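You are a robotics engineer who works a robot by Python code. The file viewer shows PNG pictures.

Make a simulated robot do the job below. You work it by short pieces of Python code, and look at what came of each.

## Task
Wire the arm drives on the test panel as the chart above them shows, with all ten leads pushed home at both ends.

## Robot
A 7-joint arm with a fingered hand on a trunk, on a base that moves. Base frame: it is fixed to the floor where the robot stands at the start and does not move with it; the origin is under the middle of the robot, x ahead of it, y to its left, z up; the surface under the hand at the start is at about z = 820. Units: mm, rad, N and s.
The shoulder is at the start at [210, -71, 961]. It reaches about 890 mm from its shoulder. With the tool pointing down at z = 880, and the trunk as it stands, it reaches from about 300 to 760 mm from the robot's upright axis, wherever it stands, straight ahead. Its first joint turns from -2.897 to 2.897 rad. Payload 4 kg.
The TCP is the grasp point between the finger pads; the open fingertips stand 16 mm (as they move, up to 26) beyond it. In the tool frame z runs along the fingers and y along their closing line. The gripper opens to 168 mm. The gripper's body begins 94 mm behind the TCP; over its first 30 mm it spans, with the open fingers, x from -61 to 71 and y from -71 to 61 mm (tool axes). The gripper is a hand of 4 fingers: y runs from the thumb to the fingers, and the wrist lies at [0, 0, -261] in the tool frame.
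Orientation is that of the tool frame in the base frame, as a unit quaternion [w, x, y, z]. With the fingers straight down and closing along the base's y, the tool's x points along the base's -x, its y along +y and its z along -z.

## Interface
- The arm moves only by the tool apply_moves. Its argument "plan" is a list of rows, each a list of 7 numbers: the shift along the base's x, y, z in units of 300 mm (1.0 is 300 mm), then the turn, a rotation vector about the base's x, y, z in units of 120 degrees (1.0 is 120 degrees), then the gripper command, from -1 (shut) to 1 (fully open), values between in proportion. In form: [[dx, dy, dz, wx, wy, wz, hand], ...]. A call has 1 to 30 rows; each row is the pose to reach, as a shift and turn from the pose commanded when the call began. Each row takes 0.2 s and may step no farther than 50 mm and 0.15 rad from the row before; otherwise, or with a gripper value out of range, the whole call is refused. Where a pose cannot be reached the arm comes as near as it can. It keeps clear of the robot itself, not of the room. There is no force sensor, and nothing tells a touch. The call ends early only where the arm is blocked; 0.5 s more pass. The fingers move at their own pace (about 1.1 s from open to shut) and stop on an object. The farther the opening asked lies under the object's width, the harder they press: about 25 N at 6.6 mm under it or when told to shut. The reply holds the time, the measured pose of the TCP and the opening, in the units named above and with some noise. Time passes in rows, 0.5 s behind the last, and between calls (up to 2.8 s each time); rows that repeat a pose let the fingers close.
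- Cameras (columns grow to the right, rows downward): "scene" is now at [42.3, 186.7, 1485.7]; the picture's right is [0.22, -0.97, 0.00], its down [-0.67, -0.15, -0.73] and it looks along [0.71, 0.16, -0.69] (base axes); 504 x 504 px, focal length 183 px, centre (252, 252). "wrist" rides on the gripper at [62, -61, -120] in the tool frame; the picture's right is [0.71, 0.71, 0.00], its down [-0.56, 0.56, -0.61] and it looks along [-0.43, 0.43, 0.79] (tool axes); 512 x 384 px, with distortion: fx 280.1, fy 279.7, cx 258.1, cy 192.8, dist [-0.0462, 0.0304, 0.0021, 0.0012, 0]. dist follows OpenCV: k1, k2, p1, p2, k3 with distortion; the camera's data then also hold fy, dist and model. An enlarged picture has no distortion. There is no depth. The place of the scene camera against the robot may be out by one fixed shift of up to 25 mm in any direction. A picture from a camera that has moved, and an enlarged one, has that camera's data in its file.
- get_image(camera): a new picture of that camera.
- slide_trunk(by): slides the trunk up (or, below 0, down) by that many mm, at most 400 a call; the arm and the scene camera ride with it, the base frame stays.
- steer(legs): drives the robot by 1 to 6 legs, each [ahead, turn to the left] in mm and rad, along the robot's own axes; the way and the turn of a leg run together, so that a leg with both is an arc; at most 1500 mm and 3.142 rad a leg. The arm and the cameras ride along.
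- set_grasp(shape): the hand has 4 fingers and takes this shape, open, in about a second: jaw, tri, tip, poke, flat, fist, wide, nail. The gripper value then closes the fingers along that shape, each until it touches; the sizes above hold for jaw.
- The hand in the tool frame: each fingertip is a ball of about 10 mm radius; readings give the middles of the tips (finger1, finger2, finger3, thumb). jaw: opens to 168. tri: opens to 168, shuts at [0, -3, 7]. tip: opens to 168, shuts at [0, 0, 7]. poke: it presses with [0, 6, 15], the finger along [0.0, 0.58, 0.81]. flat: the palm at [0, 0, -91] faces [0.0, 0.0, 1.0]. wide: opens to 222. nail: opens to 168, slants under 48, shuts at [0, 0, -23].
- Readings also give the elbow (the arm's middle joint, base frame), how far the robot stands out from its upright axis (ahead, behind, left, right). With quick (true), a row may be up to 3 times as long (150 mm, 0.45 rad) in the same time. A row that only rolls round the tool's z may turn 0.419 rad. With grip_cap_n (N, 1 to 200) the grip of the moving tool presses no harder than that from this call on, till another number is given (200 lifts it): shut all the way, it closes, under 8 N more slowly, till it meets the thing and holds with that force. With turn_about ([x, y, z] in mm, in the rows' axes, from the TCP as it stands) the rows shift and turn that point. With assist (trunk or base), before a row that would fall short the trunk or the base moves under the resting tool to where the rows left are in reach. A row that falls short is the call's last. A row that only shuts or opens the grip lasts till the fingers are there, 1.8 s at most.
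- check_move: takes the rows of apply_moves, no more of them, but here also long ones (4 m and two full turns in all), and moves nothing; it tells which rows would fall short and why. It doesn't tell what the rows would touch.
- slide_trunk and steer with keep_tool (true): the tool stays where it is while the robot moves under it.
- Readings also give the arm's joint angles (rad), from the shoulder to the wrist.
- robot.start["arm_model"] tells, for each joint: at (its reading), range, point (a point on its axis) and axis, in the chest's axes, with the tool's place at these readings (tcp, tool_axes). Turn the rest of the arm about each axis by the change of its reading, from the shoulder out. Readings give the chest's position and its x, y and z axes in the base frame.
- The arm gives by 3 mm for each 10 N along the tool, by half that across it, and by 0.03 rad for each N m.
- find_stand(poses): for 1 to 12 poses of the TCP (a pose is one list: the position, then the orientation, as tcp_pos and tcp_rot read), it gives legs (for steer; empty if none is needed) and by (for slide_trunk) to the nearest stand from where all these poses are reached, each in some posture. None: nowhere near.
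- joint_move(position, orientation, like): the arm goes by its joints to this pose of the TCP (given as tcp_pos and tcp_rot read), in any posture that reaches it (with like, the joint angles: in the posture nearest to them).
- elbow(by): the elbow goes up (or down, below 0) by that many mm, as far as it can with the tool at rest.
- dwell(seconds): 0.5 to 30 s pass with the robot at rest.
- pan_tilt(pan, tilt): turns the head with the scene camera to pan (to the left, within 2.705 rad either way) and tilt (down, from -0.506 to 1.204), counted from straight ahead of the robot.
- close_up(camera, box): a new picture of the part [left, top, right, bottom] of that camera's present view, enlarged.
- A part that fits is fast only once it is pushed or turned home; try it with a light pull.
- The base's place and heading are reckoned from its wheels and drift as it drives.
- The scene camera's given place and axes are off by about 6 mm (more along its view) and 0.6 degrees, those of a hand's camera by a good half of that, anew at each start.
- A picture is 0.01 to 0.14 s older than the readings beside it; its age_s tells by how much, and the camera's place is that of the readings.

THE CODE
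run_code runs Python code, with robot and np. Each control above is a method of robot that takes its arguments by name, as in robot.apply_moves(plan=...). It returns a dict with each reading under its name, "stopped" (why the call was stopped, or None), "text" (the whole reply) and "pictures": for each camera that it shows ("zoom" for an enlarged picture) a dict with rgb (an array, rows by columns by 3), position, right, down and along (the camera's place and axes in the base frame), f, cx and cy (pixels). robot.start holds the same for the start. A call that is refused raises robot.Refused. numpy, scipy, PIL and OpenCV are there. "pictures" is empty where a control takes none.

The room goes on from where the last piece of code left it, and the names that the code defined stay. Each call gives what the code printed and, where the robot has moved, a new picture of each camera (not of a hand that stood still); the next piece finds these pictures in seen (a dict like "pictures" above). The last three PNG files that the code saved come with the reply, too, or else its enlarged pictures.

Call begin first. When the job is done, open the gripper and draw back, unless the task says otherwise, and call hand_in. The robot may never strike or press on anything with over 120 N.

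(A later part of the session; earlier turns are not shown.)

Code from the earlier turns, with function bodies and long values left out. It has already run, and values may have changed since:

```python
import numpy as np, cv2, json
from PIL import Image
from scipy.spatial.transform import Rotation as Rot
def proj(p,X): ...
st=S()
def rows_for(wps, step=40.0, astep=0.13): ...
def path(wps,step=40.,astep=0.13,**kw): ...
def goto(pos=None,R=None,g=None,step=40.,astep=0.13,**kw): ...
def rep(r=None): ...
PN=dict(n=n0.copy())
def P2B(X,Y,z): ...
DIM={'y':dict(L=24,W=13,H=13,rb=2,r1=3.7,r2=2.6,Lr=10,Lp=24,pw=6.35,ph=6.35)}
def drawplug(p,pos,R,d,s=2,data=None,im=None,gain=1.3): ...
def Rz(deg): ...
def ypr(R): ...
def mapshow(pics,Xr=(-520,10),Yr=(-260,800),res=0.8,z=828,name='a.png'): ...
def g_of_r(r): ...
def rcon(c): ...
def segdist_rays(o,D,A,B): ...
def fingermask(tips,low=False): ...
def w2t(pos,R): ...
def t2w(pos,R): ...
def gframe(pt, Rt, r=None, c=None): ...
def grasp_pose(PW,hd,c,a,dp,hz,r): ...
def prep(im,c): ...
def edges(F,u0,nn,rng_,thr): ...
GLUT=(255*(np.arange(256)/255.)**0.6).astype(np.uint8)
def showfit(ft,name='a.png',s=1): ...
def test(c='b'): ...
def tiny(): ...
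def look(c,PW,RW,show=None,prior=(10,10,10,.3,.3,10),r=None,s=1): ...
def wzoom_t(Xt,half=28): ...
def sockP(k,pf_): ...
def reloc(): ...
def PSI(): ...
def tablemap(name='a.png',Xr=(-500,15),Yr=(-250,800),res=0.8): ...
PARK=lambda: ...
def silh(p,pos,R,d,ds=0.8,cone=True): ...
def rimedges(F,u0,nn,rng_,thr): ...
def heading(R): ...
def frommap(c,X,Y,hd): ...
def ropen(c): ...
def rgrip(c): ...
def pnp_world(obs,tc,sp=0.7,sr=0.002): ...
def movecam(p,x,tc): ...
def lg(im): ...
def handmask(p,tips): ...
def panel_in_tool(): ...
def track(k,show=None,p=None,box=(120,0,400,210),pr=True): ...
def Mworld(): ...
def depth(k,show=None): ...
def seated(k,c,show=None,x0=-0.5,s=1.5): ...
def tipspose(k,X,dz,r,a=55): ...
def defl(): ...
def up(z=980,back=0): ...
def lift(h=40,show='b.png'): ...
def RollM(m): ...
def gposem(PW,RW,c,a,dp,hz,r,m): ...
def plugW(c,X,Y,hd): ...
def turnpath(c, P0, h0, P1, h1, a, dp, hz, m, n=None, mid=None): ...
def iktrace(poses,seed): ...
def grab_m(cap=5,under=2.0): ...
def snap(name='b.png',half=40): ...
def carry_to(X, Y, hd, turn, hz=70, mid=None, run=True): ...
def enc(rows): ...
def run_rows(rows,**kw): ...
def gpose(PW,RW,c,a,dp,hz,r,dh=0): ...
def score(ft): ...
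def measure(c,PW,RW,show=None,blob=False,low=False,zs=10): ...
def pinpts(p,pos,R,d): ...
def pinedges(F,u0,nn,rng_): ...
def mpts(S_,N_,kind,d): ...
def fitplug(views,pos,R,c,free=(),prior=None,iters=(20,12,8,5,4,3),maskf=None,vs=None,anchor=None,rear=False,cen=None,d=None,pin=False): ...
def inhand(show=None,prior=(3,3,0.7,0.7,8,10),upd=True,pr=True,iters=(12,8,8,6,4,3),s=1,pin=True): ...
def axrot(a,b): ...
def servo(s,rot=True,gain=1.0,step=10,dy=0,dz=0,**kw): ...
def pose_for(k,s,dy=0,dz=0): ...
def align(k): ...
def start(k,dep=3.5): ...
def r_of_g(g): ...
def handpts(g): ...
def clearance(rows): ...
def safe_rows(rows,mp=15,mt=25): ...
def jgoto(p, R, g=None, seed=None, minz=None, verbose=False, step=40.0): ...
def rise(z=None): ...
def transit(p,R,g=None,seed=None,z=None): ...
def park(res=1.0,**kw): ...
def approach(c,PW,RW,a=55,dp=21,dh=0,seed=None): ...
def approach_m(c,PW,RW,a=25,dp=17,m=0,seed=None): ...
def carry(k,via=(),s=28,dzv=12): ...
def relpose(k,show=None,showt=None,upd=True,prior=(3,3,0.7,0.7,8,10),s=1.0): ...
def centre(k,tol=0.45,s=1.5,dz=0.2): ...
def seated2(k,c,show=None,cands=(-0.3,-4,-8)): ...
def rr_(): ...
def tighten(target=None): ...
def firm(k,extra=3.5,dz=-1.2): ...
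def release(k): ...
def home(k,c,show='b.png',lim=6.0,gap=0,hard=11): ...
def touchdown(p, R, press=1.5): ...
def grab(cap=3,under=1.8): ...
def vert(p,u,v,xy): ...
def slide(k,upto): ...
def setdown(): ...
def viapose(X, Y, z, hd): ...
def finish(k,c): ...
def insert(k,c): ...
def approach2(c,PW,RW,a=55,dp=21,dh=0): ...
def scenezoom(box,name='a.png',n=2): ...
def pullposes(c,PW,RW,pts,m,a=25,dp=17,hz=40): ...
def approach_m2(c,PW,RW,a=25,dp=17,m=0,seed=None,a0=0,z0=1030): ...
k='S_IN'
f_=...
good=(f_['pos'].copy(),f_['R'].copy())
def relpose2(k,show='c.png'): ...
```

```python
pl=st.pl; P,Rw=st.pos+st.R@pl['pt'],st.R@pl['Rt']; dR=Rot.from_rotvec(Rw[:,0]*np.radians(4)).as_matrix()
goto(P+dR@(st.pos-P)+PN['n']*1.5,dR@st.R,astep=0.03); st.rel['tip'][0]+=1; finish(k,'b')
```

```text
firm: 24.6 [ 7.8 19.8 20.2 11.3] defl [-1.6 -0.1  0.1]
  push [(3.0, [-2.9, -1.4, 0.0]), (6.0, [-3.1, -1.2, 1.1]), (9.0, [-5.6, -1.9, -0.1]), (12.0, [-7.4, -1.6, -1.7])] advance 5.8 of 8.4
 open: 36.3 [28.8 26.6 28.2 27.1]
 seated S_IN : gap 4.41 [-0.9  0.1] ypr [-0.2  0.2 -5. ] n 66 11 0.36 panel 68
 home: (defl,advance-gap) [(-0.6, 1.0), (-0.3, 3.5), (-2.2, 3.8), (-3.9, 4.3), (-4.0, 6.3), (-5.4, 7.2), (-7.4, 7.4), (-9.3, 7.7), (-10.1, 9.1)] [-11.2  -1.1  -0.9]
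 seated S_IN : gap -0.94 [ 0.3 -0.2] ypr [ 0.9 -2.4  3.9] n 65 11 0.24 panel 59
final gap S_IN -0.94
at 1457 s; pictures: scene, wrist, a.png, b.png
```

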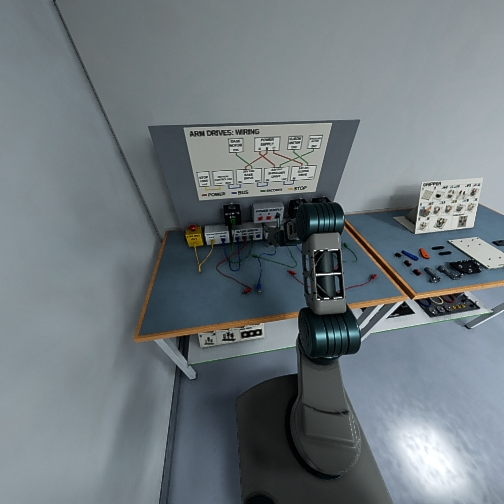

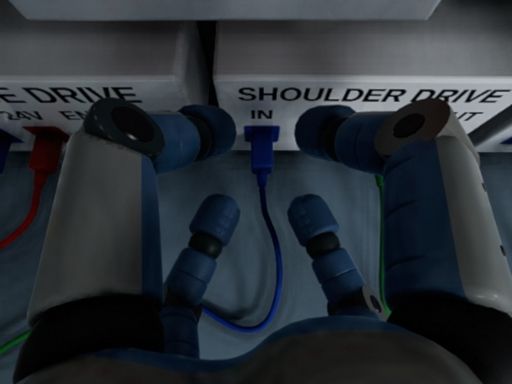

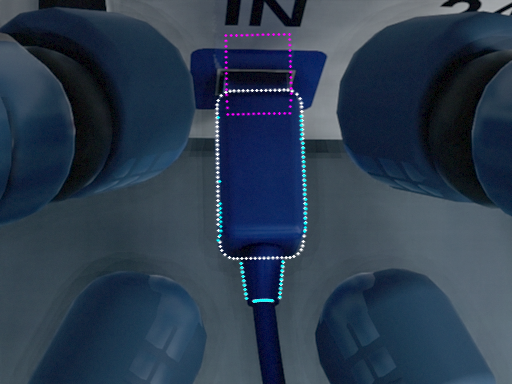

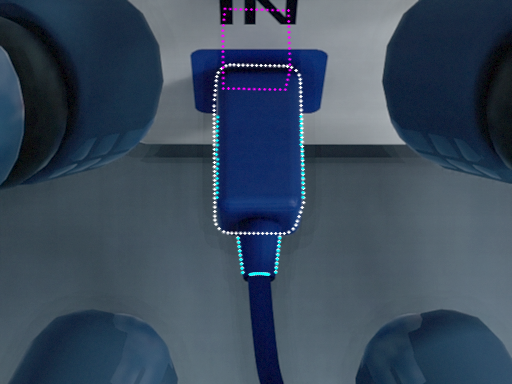

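```python
park(1.0); rep(); print(st.last['chest position'])
mapshow(st.map,(-420,10),(100,500),0.45,name='b.png');
```

```text
t 1462.9 tcp [590.9, -191.8, 1060.0] err [-0.04 -1.38  0.  ] rerr(deg) [-0.14  0.11  0.1 ] open 35.1 q [0.969, 0.031, 0.48, 1.276, -0.403, 0.792, 2.225] elbow [265.4, 83.4, 1291.3]
[12.9, 333.4, 1075.1]
at 1463 s; pictures: scene, wrist, a.png, b.png
```

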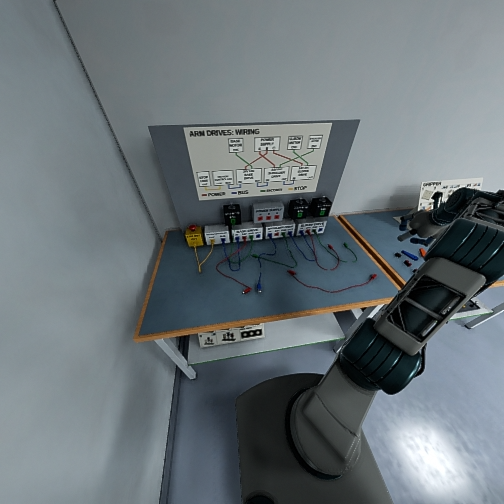

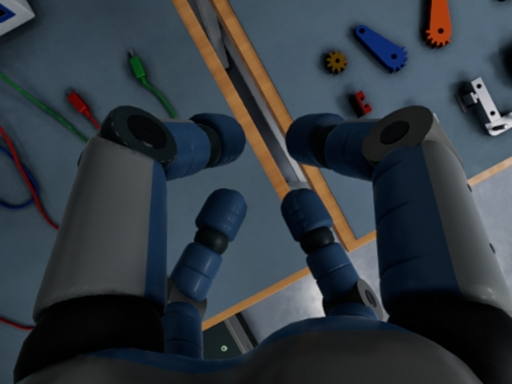

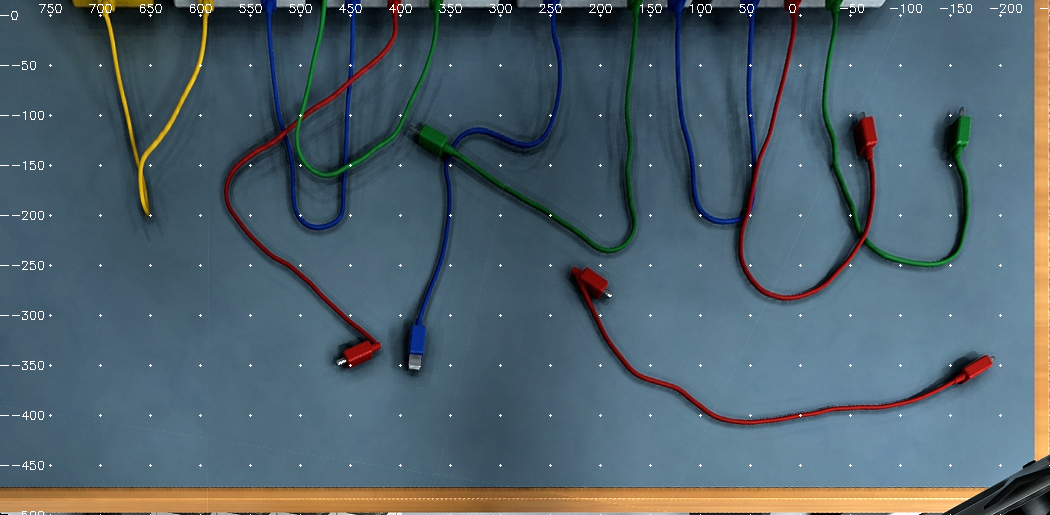

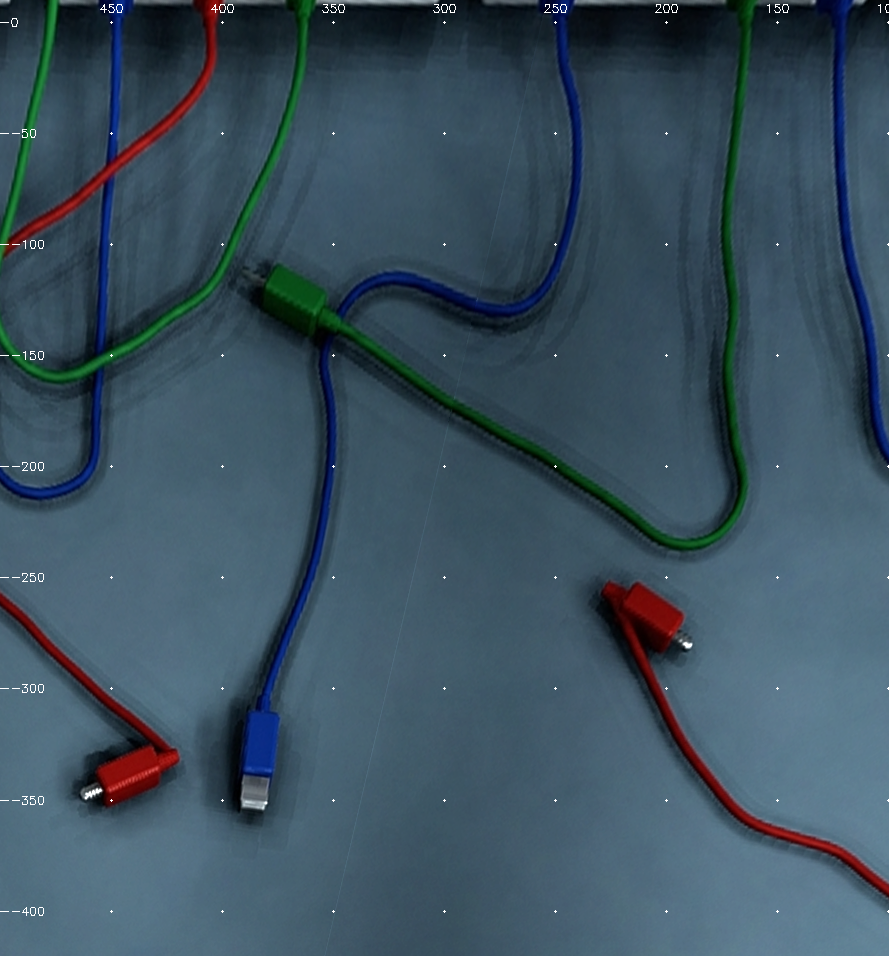

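```python
PW,RW=frommap('g',-125,368,58)
ft=approach('g',PW,RW,a=55,dp=18,seed=[0.41,-0.05,1.11,1.13,-1.05,0.37,1.64]); rep()
```

```text
map: front at [-117.03  379.98  826.55] heading 60.0 n 122 / 131 0.21
 plug [-119.2  379.7  826.6] ypr [58.6  0.1  0. ] n 102 11 12 0.25 | defl [ 1.2 -0.2 -0. ]
 plug [-118.6  379.1  826.5] ypr [58.7  0.   0.3] n 87 11 9 0.30 | defl [1.8 0.3 0.9]
t 1469.5 tcp [754.9, 419.8, 863.5] err [1.76 0.41 0.86] rerr(deg) [-0.19 -0.05  0.1 ] open 30.5 q [0.571, -0.316, 1.007, 1.428, -0.929, 0.202, 1.513] elbow [455.0, 209.5, 1185.0]
at 1470 s; pictures: scene, wrist, a.png
```

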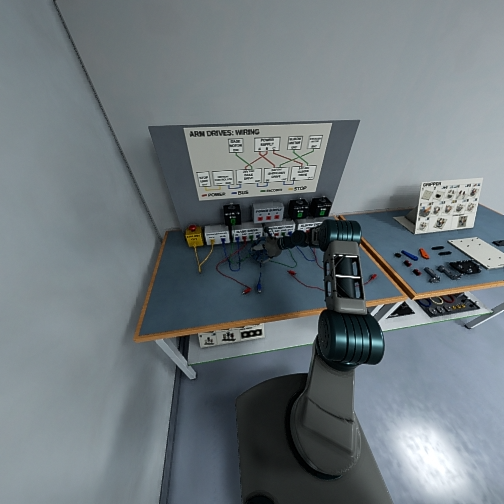

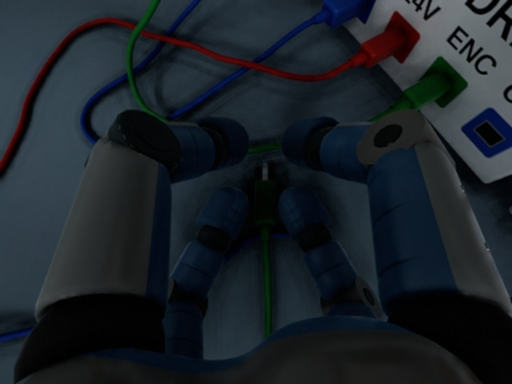

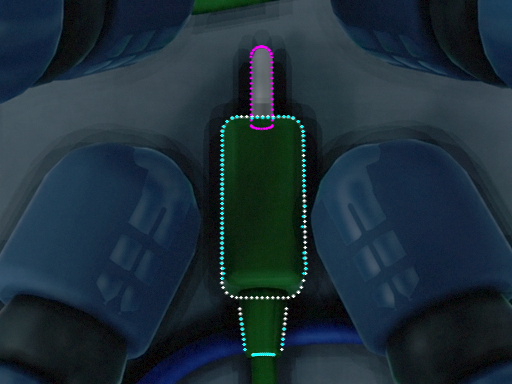

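```python
ft=grab(); goto(st.pos+[0,0,8],step=4); goto(st.pos+[0,0,35]-Rz(62)[:,0]*25,step=8); ft=inhand('b.png'); rep()
```

```text
touchdown at -2.8, give 1.6
 shut: 20.4 [15.3 19.8 20.1 16.6] defl [ 0.4 -3.5  2.6]
  (weak fit: pitch kept)
 in hand: pinch [-17.7   0.2   5.2] tilt,yaw,roll [55.   1.6 -0.2] | tip [-111.8  391.7  823.8] ypr [60.3  0.  -0.2] n 7 0 0 4 0.51 | defl [ 0.4 -3.5  2.6]
  (weak fit: pitch kept)
 in hand: pinch [-21.9   0.2   4.7] tilt,yaw,roll [54.9 -1.2 -3.6] | tip [-121.3  373.1  866.9] ypr [57.5 -0.1 -3.6] n 42 6 0 6 0.54 | defl [-0.2 -2.5 -0.9]
t 1476.9 tcp [742.0, 394.2, 885.8] err [-0.06 -2.47 -0.93] rerr(deg) [-0.23  0.    0.13] open 20.4 q [0.613, -0.305, 0.927, 1.494, -0.958, 0.241, 1.501] elbow [436.6, 194.8, 1205.6]
at 1477 s; pictures: scene, wrist, a.png, b.png
```

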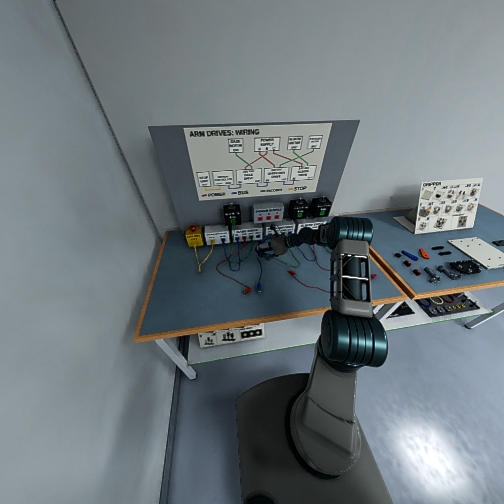

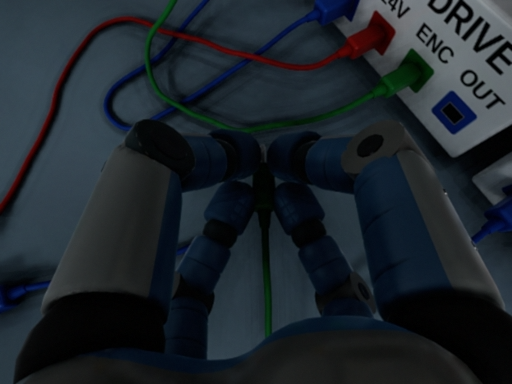

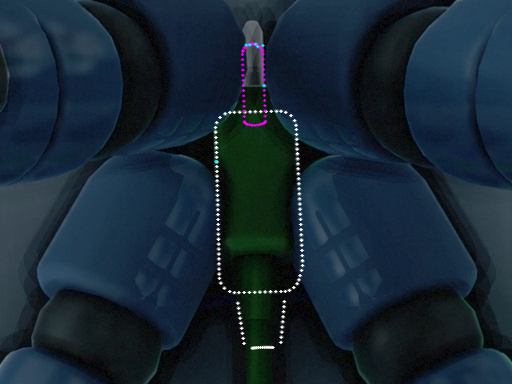

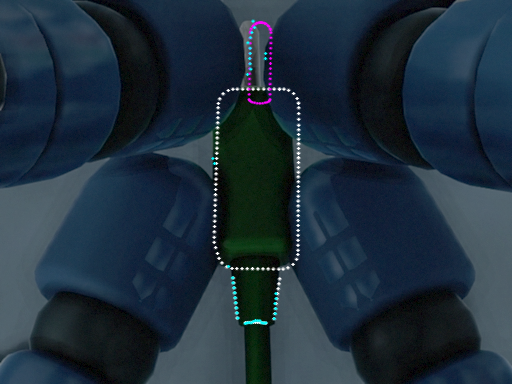

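```python
pl=st.pl; pl['dp']=21
ps=pullposes('g',pl['P'],pl['R'],[(-160,300,45,80),(-200,230,25,110),(-225,165,8,110),(-238,110,0,70),(-238,108,0,30)],0,a=55,dp=21)[2:]
safe_rows(rows_for([(p,R,None,10) for p,R in ps],10,0.06),10,10)
pl['P'],pl['R']=plugW('g',-238,108,0); setdown(); park(1.0)
```

```text
set down: defl [-0.1 -1.1  2.1] open 34.2 [26.1 26.1 25.3 27.1]
at 1496 s; pictures: scene, wrist, a.png
```

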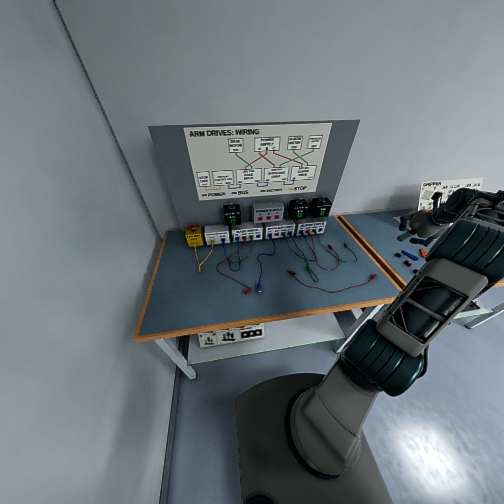

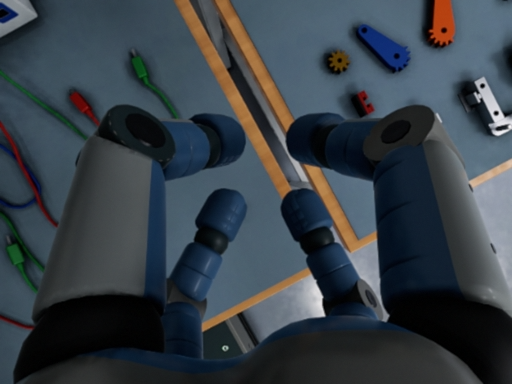

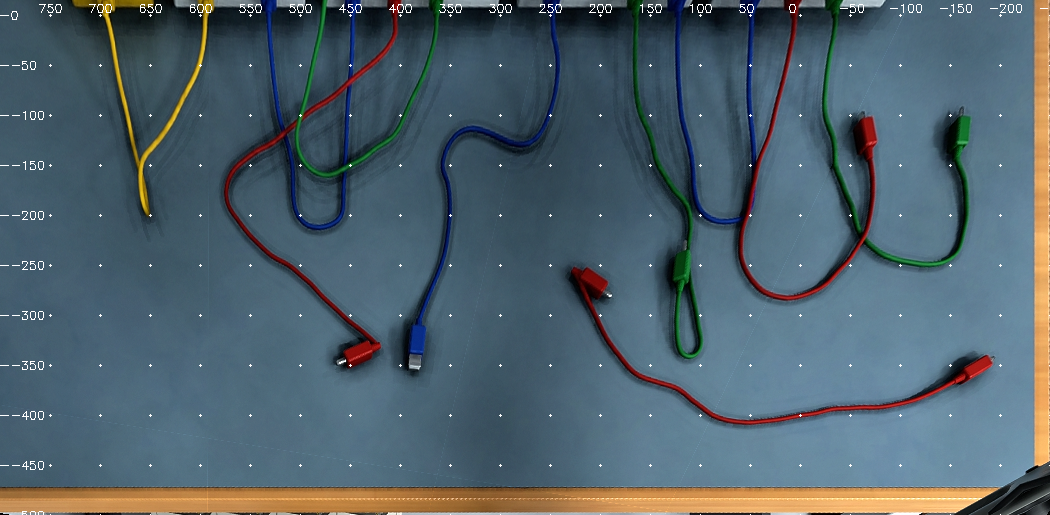

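```python
PW,RW=frommap('b',-325,385,174)
pts=[(-370,350,165,110),(-380,320,150,160),(-350,340,120,180),(-300,360,90,170),(-240,355,60,140),(-180,345,35,100),(-125,335,15,55),(-120,333,12,10)]
for m in (0,):
    ps=pullposes('b',PW,RW,pts,m,hz=50)
    for j7 in (0,):
        tr=iktrace(ps,[0.2,-0.3,0.6,1.8,0,1.2,j7]); print(tr.round(2))
print(clearance([(p,R,g_of_r(26)) for p,R in pullposes('b',PW,RW,pts,0,hz=50)]))
```

```text
map: front at [-333.92  384.41  827.55] heading 168.6 n 94 / 120 0.62
[[ 0.17 -0.26  0.73  1.6  -0.34  1.21 -0.21  0.  ]
 [ 0.14 -0.21  0.65  1.59 -0.42  1.3  -0.14  0.  ]
 [ 0.18 -0.14  0.41  1.74 -0.52  1.39 -0.07  0.  ]
 [ 0.09  0.23  0.37  1.67 -1.12  1.48  0.51  0.02]
 [ 0.14  0.24  0.38  1.6  -1.36  1.3   1.18  0.01]
 [ 0.06  0.33  0.27  1.76 -0.99  1.08  1.28  0.  ]
 [-0.04  0.39  0.27  1.85 -0.66  0.83  1.49  0.  ]
 [-0.14  0.41  0.38  1.82 -0.41  0.61  1.76  0.  ]
 [-0.22  0.39  0.58  1.68 -0.21  0.48  2.04  0.  ]
 [-0.23  0.39  0.69  1.68 -0.17  0.37  2.07  0.  ]]
(65.2, -3.1)
at 1496 s; pictures: none, as the robot has not moved
```

```python
pts=[(-345,375,155,80),(-365,360,125,120),(-370,345,95,160),(-330,345,70,170),(-260,345,50,140),(-185,342,30,100),(-125,335,15,55),(-120,333,12,10)]
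ps=pullposes('b',PW,RW,pts,0,hz=45); tr=iktrace(ps,[0.2,-0.3,0.6,1.8,0,1.2,0]); print(tr.round(2))
ft=approach_m2('b',PW,RW,a=25,dp=17,m=0,seed=tr[1,:7]); rep()
```

```text
[[ 0.17 -0.26  0.73  1.6  -0.34  1.21 -0.21  0.  ]
 [ 0.15 -0.22  0.66  1.59 -0.41  1.29 -0.15  0.  ]
 [ 0.11 -0.06  0.53  1.68 -0.59  1.29  0.13  0.  ]
 [ 0.13  0.14  0.3   1.9  -0.78  1.18  0.59  0.  ]
 [ 0.15  0.29  0.06  2.07 -0.88  1.08  1.03  0.  ]
 [ 0.09  0.36 -0.    2.09 -0.8   0.95  1.35  0.  ]
 [-0.01  0.37  0.13  2.03 -0.57  0.74  1.56  0.  ]
 [-0.12  0.36  0.34  1.89 -0.36  0.56  1.83  0.  ]
 [-0.17  0.33  0.57  1.7  -0.2   0.47  2.06  0.  ]
 [-0.19  0.33  0.68  1.69 -0.16  0.36  2.08  0.  ]]
 plug [-340.8  385.6  827.6] ypr [173.9   0.1   0.1] n 91 0 16 0.23 | defl [-1.6 -0.3  0.5]
 plug [-340.5  386.7  822.2] ypr [173.8   6.2   3.4] n 99 0 15 0.19 | defl [-0.4 -2.7  0.9]
t 1506.6 tcp [543.7, 420.1, 859.4] err [-0.2  -2.72  0.9 ] rerr(deg) [ 0.13 -0.25  0.01] open 36.0 q [0.365, -0.534, 0.726, 1.538, -0.394, 1.274, -0.162] elbow [423.9, 332.5, 1248.3]
at 1507 s; pictures: scene, wrist, a.png
```

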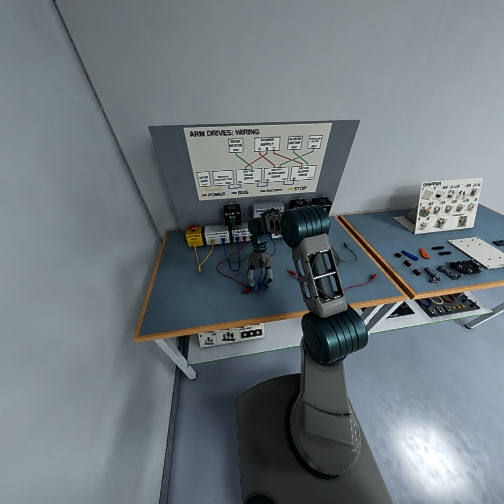

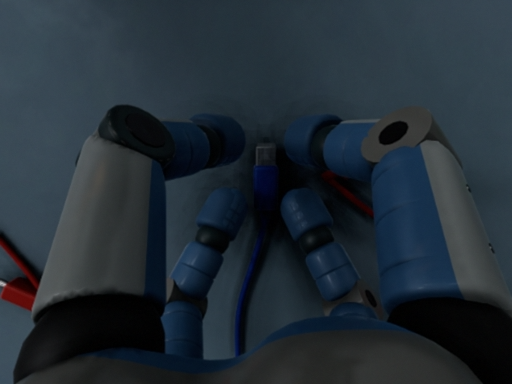

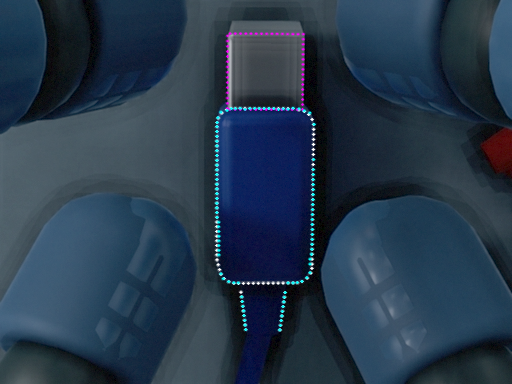

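```python
pl=st.pl; pl['P']=P2B(-340,386.3,826.8); pl['R']=Rz(173.9+PSI()); grab_m()
ps=pullposes('b',pl['P'],pl['R'],pts[:-1],0,hz=45)
path([(ps[1][0],ps[1][1],None,6)]); snap('b.png')
safe_rows(rows_for([(p,R,None,10) for p,R in ps[2:]],10,0.07),10,10); rep(); snap('c.png')
scenezoom([210,210,310,310])
```

```text
down: defl [ 0.93 -1.73  3.07]
 shut: 27.3 [[14.8, -0.3, 4.0], [-0.2, 21.0, 5.7], [-20.6, 0.1, 5.0], [-0.1, -19.0, 4.8]] defl [ 2.05 -1.41  2.87]
t 1528.5 tcp [751.9, 383.1, 886.3] err [ 0.08 -2.3  -1.32] rerr(deg) [ 0.21  0.15 -0.01] open 27.3 q [-0.045, 0.159, 0.555, 1.71, -0.18, 0.464, 2.089] elbow [405.4, 345.8, 1277.5]
at 1530 s; pictures: scene, wrist, b.png, c.png, a.png
```

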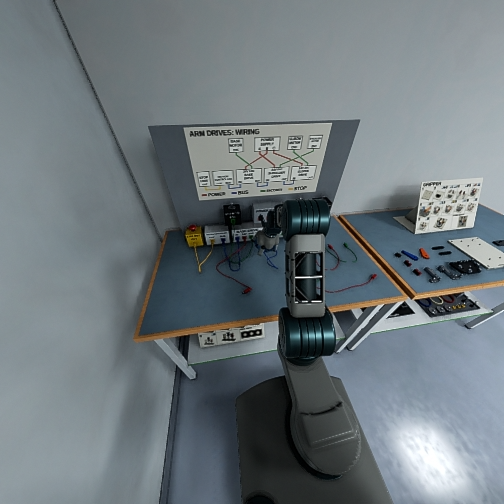

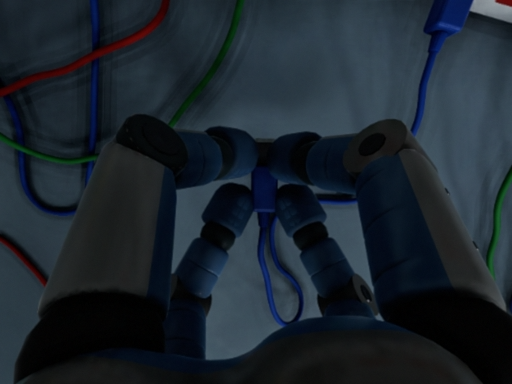

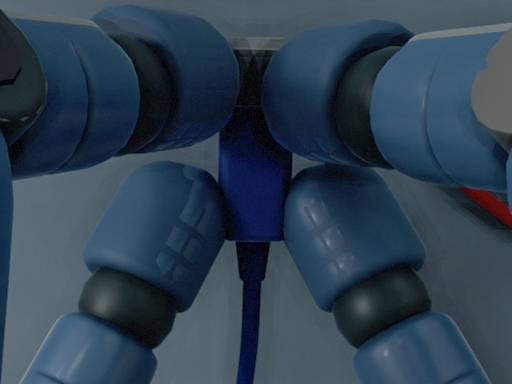

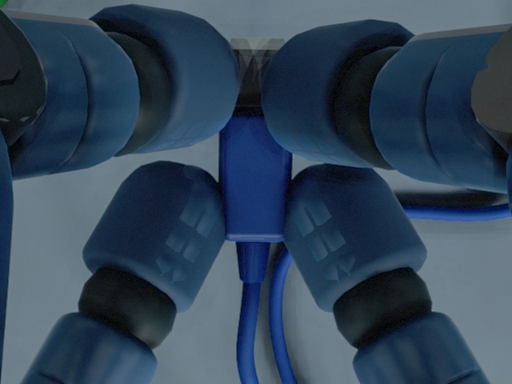

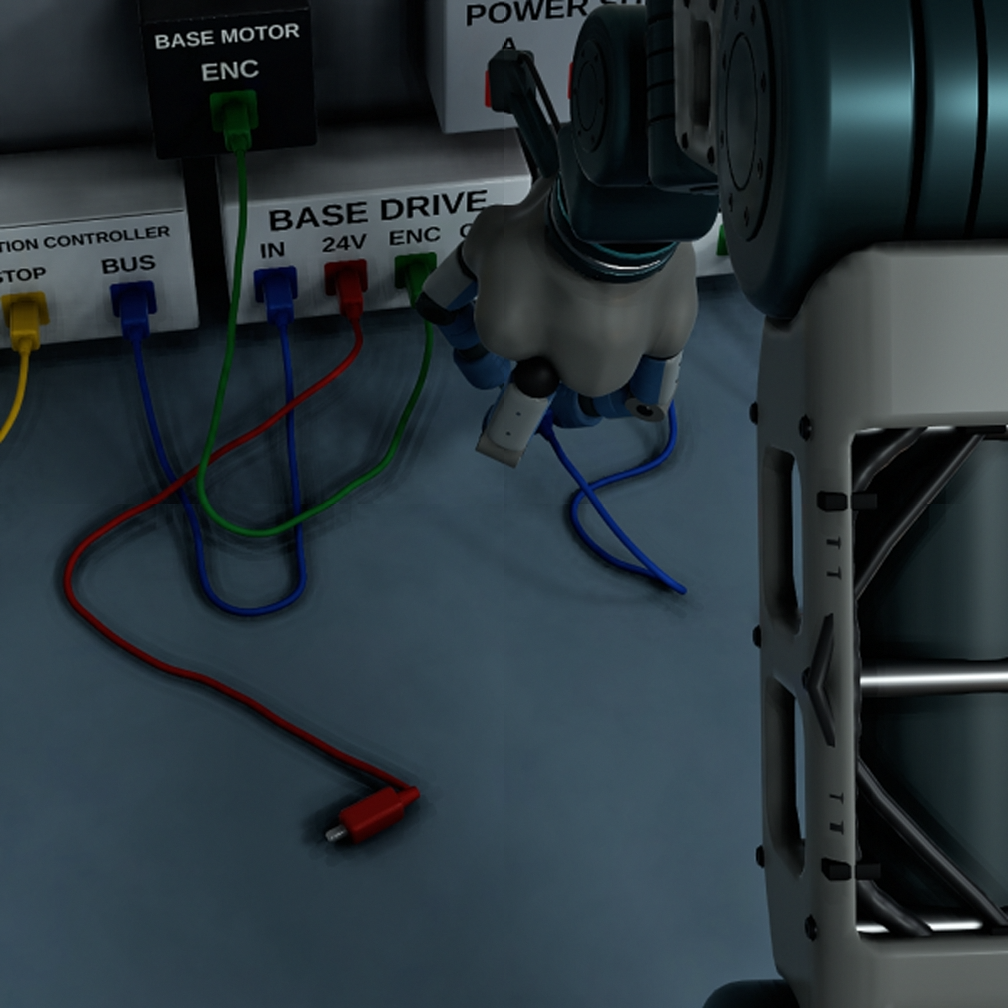

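```python
ps=pullposes('b',pl['P'],pl['R'],[(-80,338,8,45),(-84,334,8,25)],0)[2:]
print(clearance([(p,R,g_of_r(28)) for p,R in ps]))
safe_rows(rows_for([(p,R,None,8) for p,R in ps],8,0.07),15,5); snap('b.png',50)
pl['P'],pl['R']=plugW('b',-84,334,8); setdown()
PW,RW=pl['P'],pl['R']; ft=approach2('b',PW,RW,55,21); rep()
```

```text
(24.9, 11.9)
 set down: defl [-0.6 -0.9  1.2] open 37.0 [28.1 28.6 27.6 28.3]
 plug [-81.2 330.1 826.9] ypr [-12.3   0.    0.1] n 107 11 16 0.48 | defl [-1.6 -2.1 -0.3]
 plug [-81.2 329.6 827.8] ypr [-11.6   0.7   2.3] n 93 11 16 0.34 | defl [-1.1 -1.7  0.1]
t 1543.3 tcp [783.4, 386.0, 862.9] err [-1.   -1.75  0.14] rerr(deg) [ 0.04  0.38 -0.28] open 34.8 q [-0.384, 0.379, 0.691, 2.005, 0.195, -0.49, 2.573] elbow [419.4, 422.0, 1252.1]
at 1543 s; pictures: scene, wrist, b.png, a.png
```

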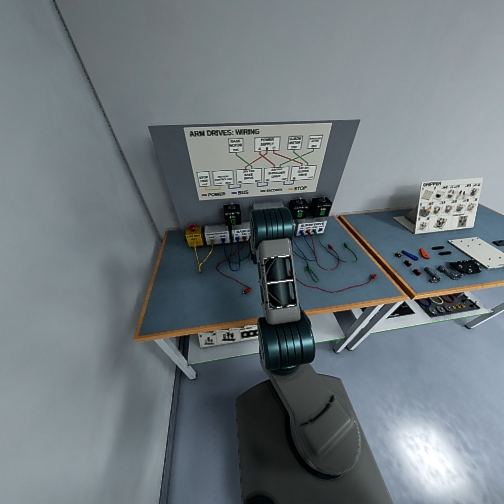

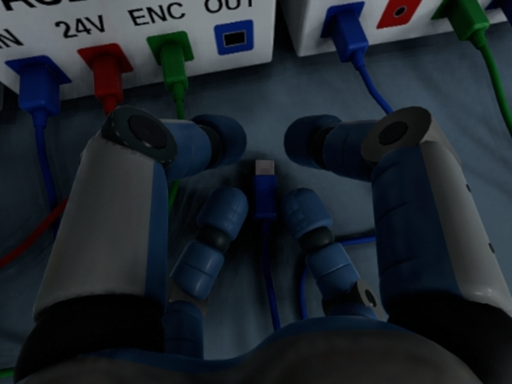

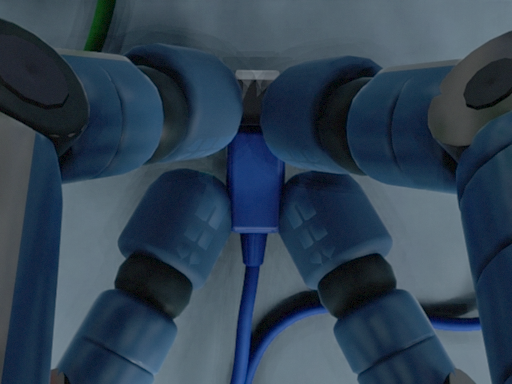

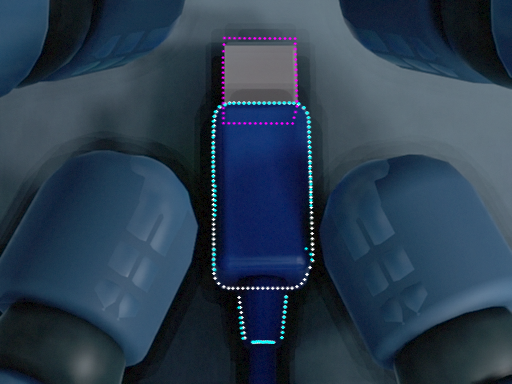

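```python
ft=grab(); ft=lift(40,'b.png'); snap('c.png',30)
```

```text
touchdown at -1.5, give 2.1
 shut: 23.2 [16.7 21.8 20.6 16.4] defl [-0.8 -3.5  1.4]
 in hand: pinch [-21.8   0.1   5.2] tilt,yaw,roll [55.  -0.1  0. ] | tip [-68.4 326.3 825.1] ypr [-11.6   0.    0. ] n 28 11 3 0 0.32 | defl [-0.8 -3.5  1.4]
 in hand: pinch [-21.5   0.    4.4] tilt,yaw,roll [55.9 -0.7  0. ] | tip [-68.7 326.1 865.4] ypr [-12.3   0.9   0. ] n 40 9 3 0 0.73 | defl [-0.3 -1.8 -0.4]
at 1549 s; pictures: scene, wrist, a.png, b.png, c.png
```

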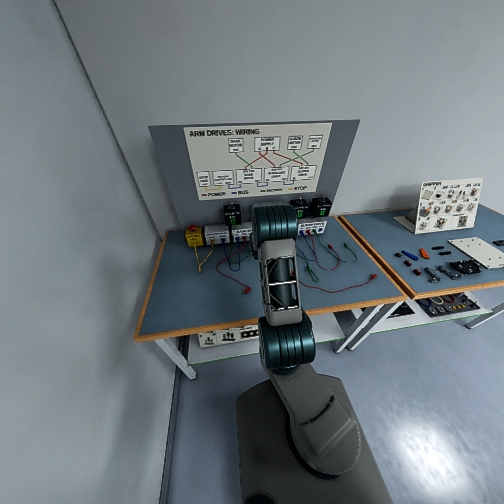

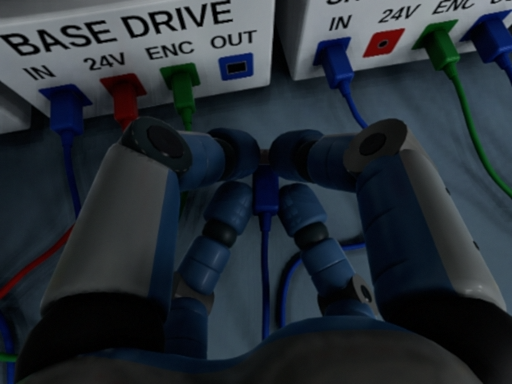

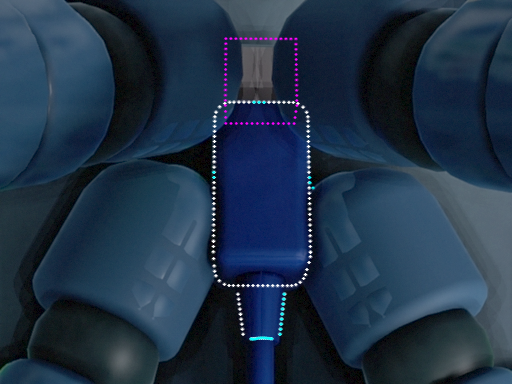

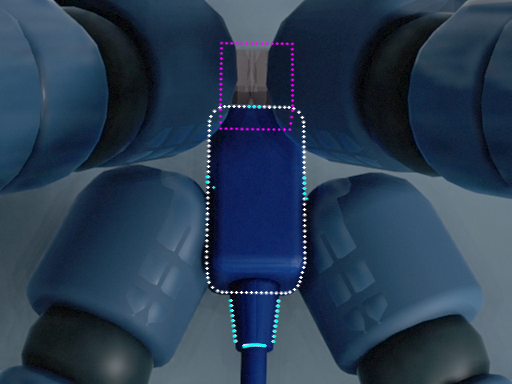

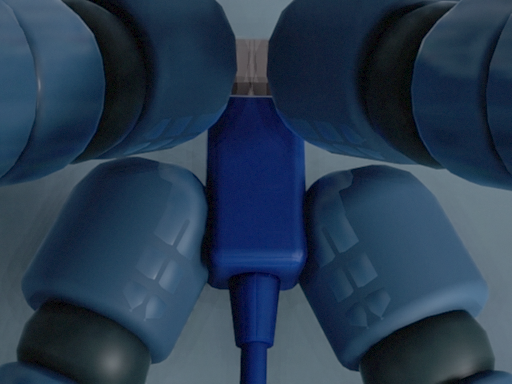

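```python
print(rgrip('b'),st.g,g_of_r(rgrip('b')-1.8),rr_())
def freefit(show='a.png',half=28,pitches=(0,-4,4),rolls=(0,)):
    pl=st.pl; c=pl['c']; p=wzoom_t(pl['pt']-pl['Rt'][:,0]*13,half); mf=fingermask(st.last['fingertips'],True); fs=[]
    for pi in pitches:
        for ro in rolls:
            Q=Rot.from_euler('yx',[pi,ro],degrees=True).as_matrix(); cen=pl['pt']-pl['Rt'][:,0]*20; R0=pl['Rt']@Q
            f=fitplug([p],cen+R0[:,0]*20,R0,c,prior=[3,3,2,6,8,6],iters=(10,8,5,4,3),maskf=mf,rear=(c!='b'),pin=True); fs.append(f)
            print(pi,ro,[x.round(1) for x in gframe(f['pos'],f['R'])],f['n'],f['nrim'],f['nfront'],round(f['med'],2))
    ft=max(fs,key=lambda f:f['n']*np.exp(-2*f['med'])); showfit(ft,show,2); return ft
f_=freefit()
```

```text
21.6 -0.7571428571428571 -0.7571428571428571 [16.7  21.8  20.61 16.43]
0 0 [array([-20.8,  -0.1,   1.8]), array([59.6, -0.3,  1.2])] 39 10 3 0.17
-4 0 [array([-20.8,  -0.1,   1.9]), array([59.4, -0.3,  1.2])] 40 10 3 0.18
4 0 [array([-20.7,  -0.1,   1.7]), array([59.7, -0.3,  1.1])] 39 10 3 0.17
at 1549 s; pictures: a.png
```

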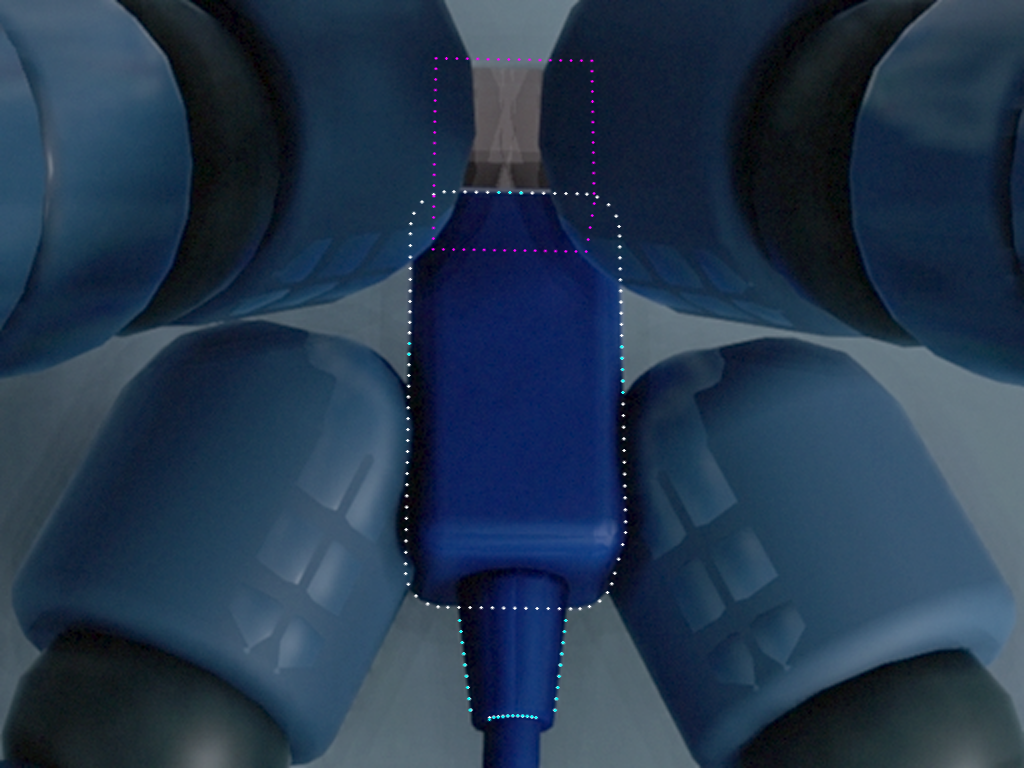

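```python
pl=st.pl; pl['pt'],pl['Rt']=f_['pos'],f_['R']; pl['anchor']=(f_['pos'],f_['R'])
k='B_OUT'; r=carry(k); r=align(k); print(centre(k)); relpose(k,'c.png',s=1.5);
```

```text
tip-hole [-28.94  -2.55  -0.57] ypr [-0.3  1.  -0.3] | pinch [-20.7  -0.2   1.4] n 40 11 3 0 0.22 | panel 178 defl [-0.1 -1.8  0. ]
 tip-hole [-9.    0.62  1.29] ypr [-0.1 -0.2  0. ] | pinch [-20.7  -0.1   1.4] n 39 11 3 0 0.26 | panel 107 defl [-0.7 -1.3 -0. ]
 tip-hole [-5.28  0.04 -0.63] ypr [-0.3 -0.2  0.1] | pinch [-20.7  -0.1   1.4] n 38 11 3 0 0.24 | panel 96 defl [-0.9 -2.5 -0.4]
 tip-hole [-2.12  0.63 -0.25] ypr [-0.2 -0.3  0.1] | pinch [-20.7  -0.1   1.4] n 39 10 3 0 0.21 | panel 79 defl [-0.6 -1.8  0.6]
 tip-hole [-1.19 -0.27  0.71] ypr [-0.2 -0.3  0. ] | pinch [-20.7  -0.1   1.4] n 39 11 3 0 0.26 | panel 68 defl [ 0.  -1.4  0.3]
 tip-hole [-1.14 -0.19  0.73] ypr [-0.3 -0.4 -0. ] | pinch [-20.7  -0.1   1.4] n 39 11 3 0 0.26 | panel 69 defl [ 0.  -1.5  1. ]
 tip-hole [-1.17 -0.1  -0.57] ypr [-0.2 -0.4  0.1] | pinch [-20.7  -0.1   1.4] n 39 11 3 0 0.25 | panel 71 defl [-0.1 -2.6 -0.9]
 tip-hole [-1.04 -0.11 -0.4 ] ypr [-0.3 -0.5 -0. ] | pinch [-20.7  -0.1   1.4] n 39 10 3 0 0.23 | panel 71 defl [ 0.  -2.7 -1.3]
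 tip-hole [-2.12  0.09  0.52] ypr [-0.3 -0.4  0.1] | pinch [-20.7  -0.1   1.4] n 39 11 3 0 0.22 | panel 75 defl [-1.1 -2.2  0.6]
False
 tip-hole [-2.11  0.09  0.5 ] ypr [-0.3 -0.3  0.1] | pinch [-20.7  -0.1   1.4] n 39 11 3 0 0.21 | panel 75 defl [-1.1 -2.2  0.6]
at 1555 s; pictures: scene, wrist, c.png
```

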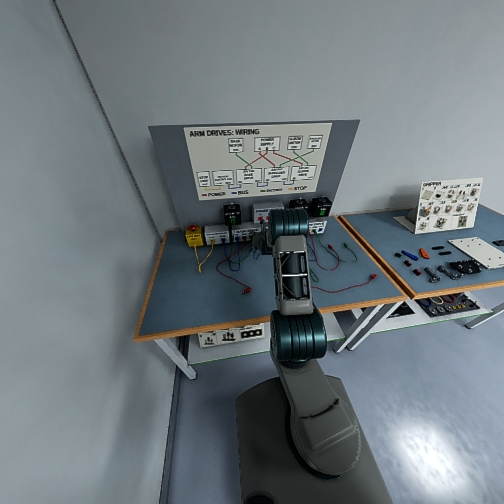

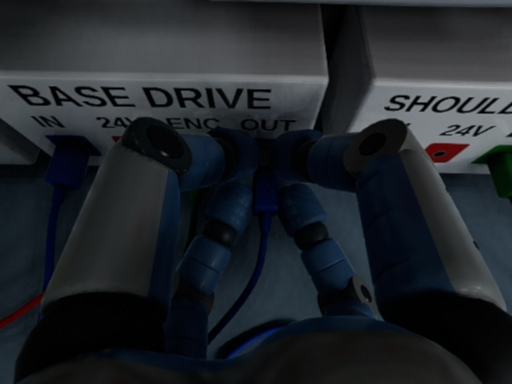

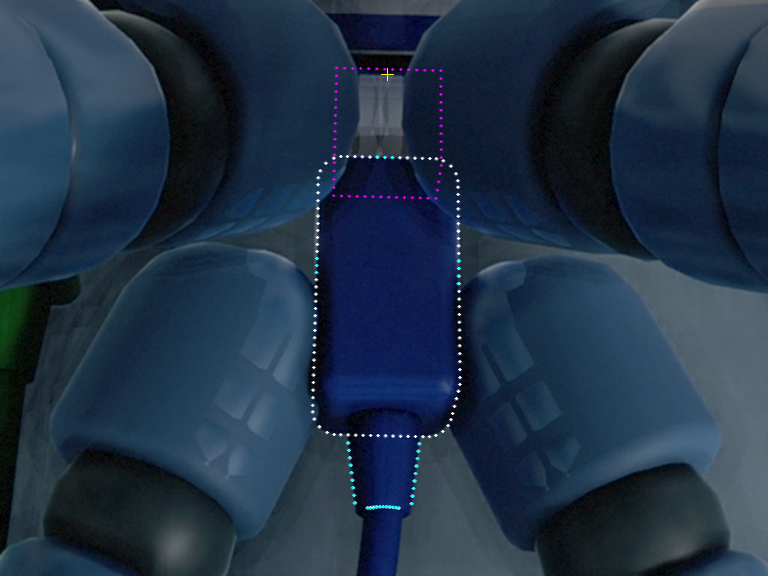

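```python
insert(k,'b')
```

```text
tip-hole [ 2.39 -0.28 -0.85] ypr [-0.2  0.8  0.1] | pinch [-20.3  -0.1   1.4] n 39 11 3 0 0.19 | panel 50 defl [-1.3 -2.4 -1.1]
 firm: 21.6 [ 8.8 21.1 18.9 11. ] defl [-1.  -2.4 -0.1]
  push [(3.0, [-1.7, -1.5, 0.0]), (6.0, [-3.2, -2.7, 0.8]), (9.0, [-4.3, -2.7, -0.7]), (12.0, [-4.3, -2.2, -0.8]), (14.1, [-5.9, -2.6, -1.9])] advance 9.5 of 9.6
 open: 37.9 [26.1 26.7 26.4 27. ]
 seated B_OUT : gap 0.36 [-0.3  0. ] ypr [-0.1  0.7 -1.4] n 54 11 0.27 panel 58
 home: (defl,advance-gap) [(0.1, 5.7), (-1.7, 6.1), (-3.0, 7.0), (-4.8, 7.5), (-6.2, 8.2)] [-7.5 -3.2 -0.5]
 seated B_OUT : gap -0.78 [ 0.4 -0.2] ypr [ 0.6 -2.   5.4] n 65 11 0.23 panel 60
final gap B_OUT -0.78
at 1581 s; pictures: scene, wrist, a.png, b.png
```

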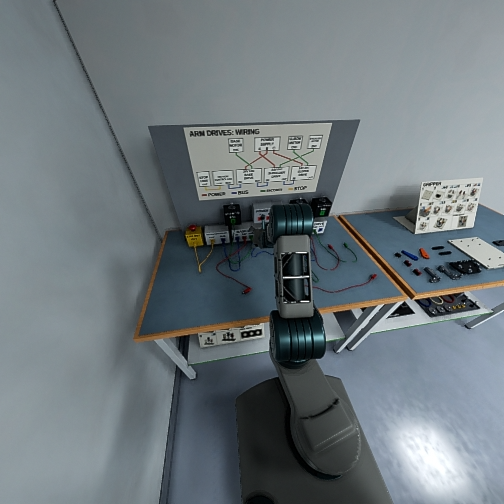

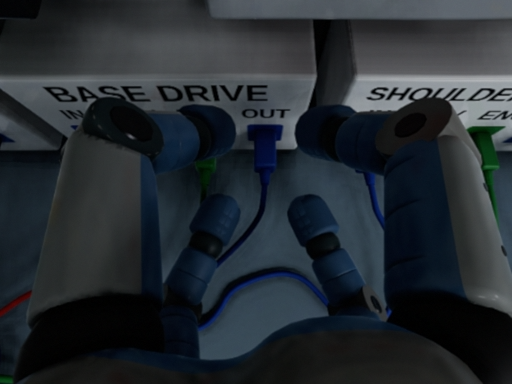

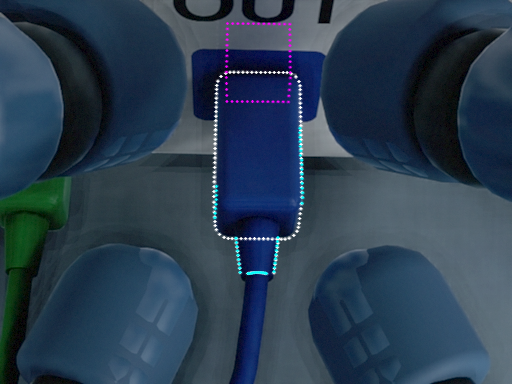

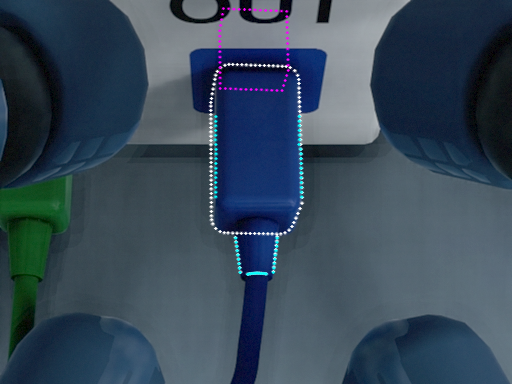

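```python
park(1.0); rep(); print(st.last['chest position'])
mapshow(st.map,(-420,10),(30,600),0.55,name='b.png');
```

```text
t 1586.9 tcp [591.1, -191.6, 1059.0] err [ 0.16 -1.18 -1.  ] rerr(deg) [0.12 0.03 0.45] open 37.4 q [0.731, 0.375, 0.527, 1.211, -0.508, 0.82, 2.217] elbow [286.4, 91.2, 1283.1]
[14.1, 334.1, 1074.8]
at 1587 s; pictures: scene, wrist, a.png, b.png
```

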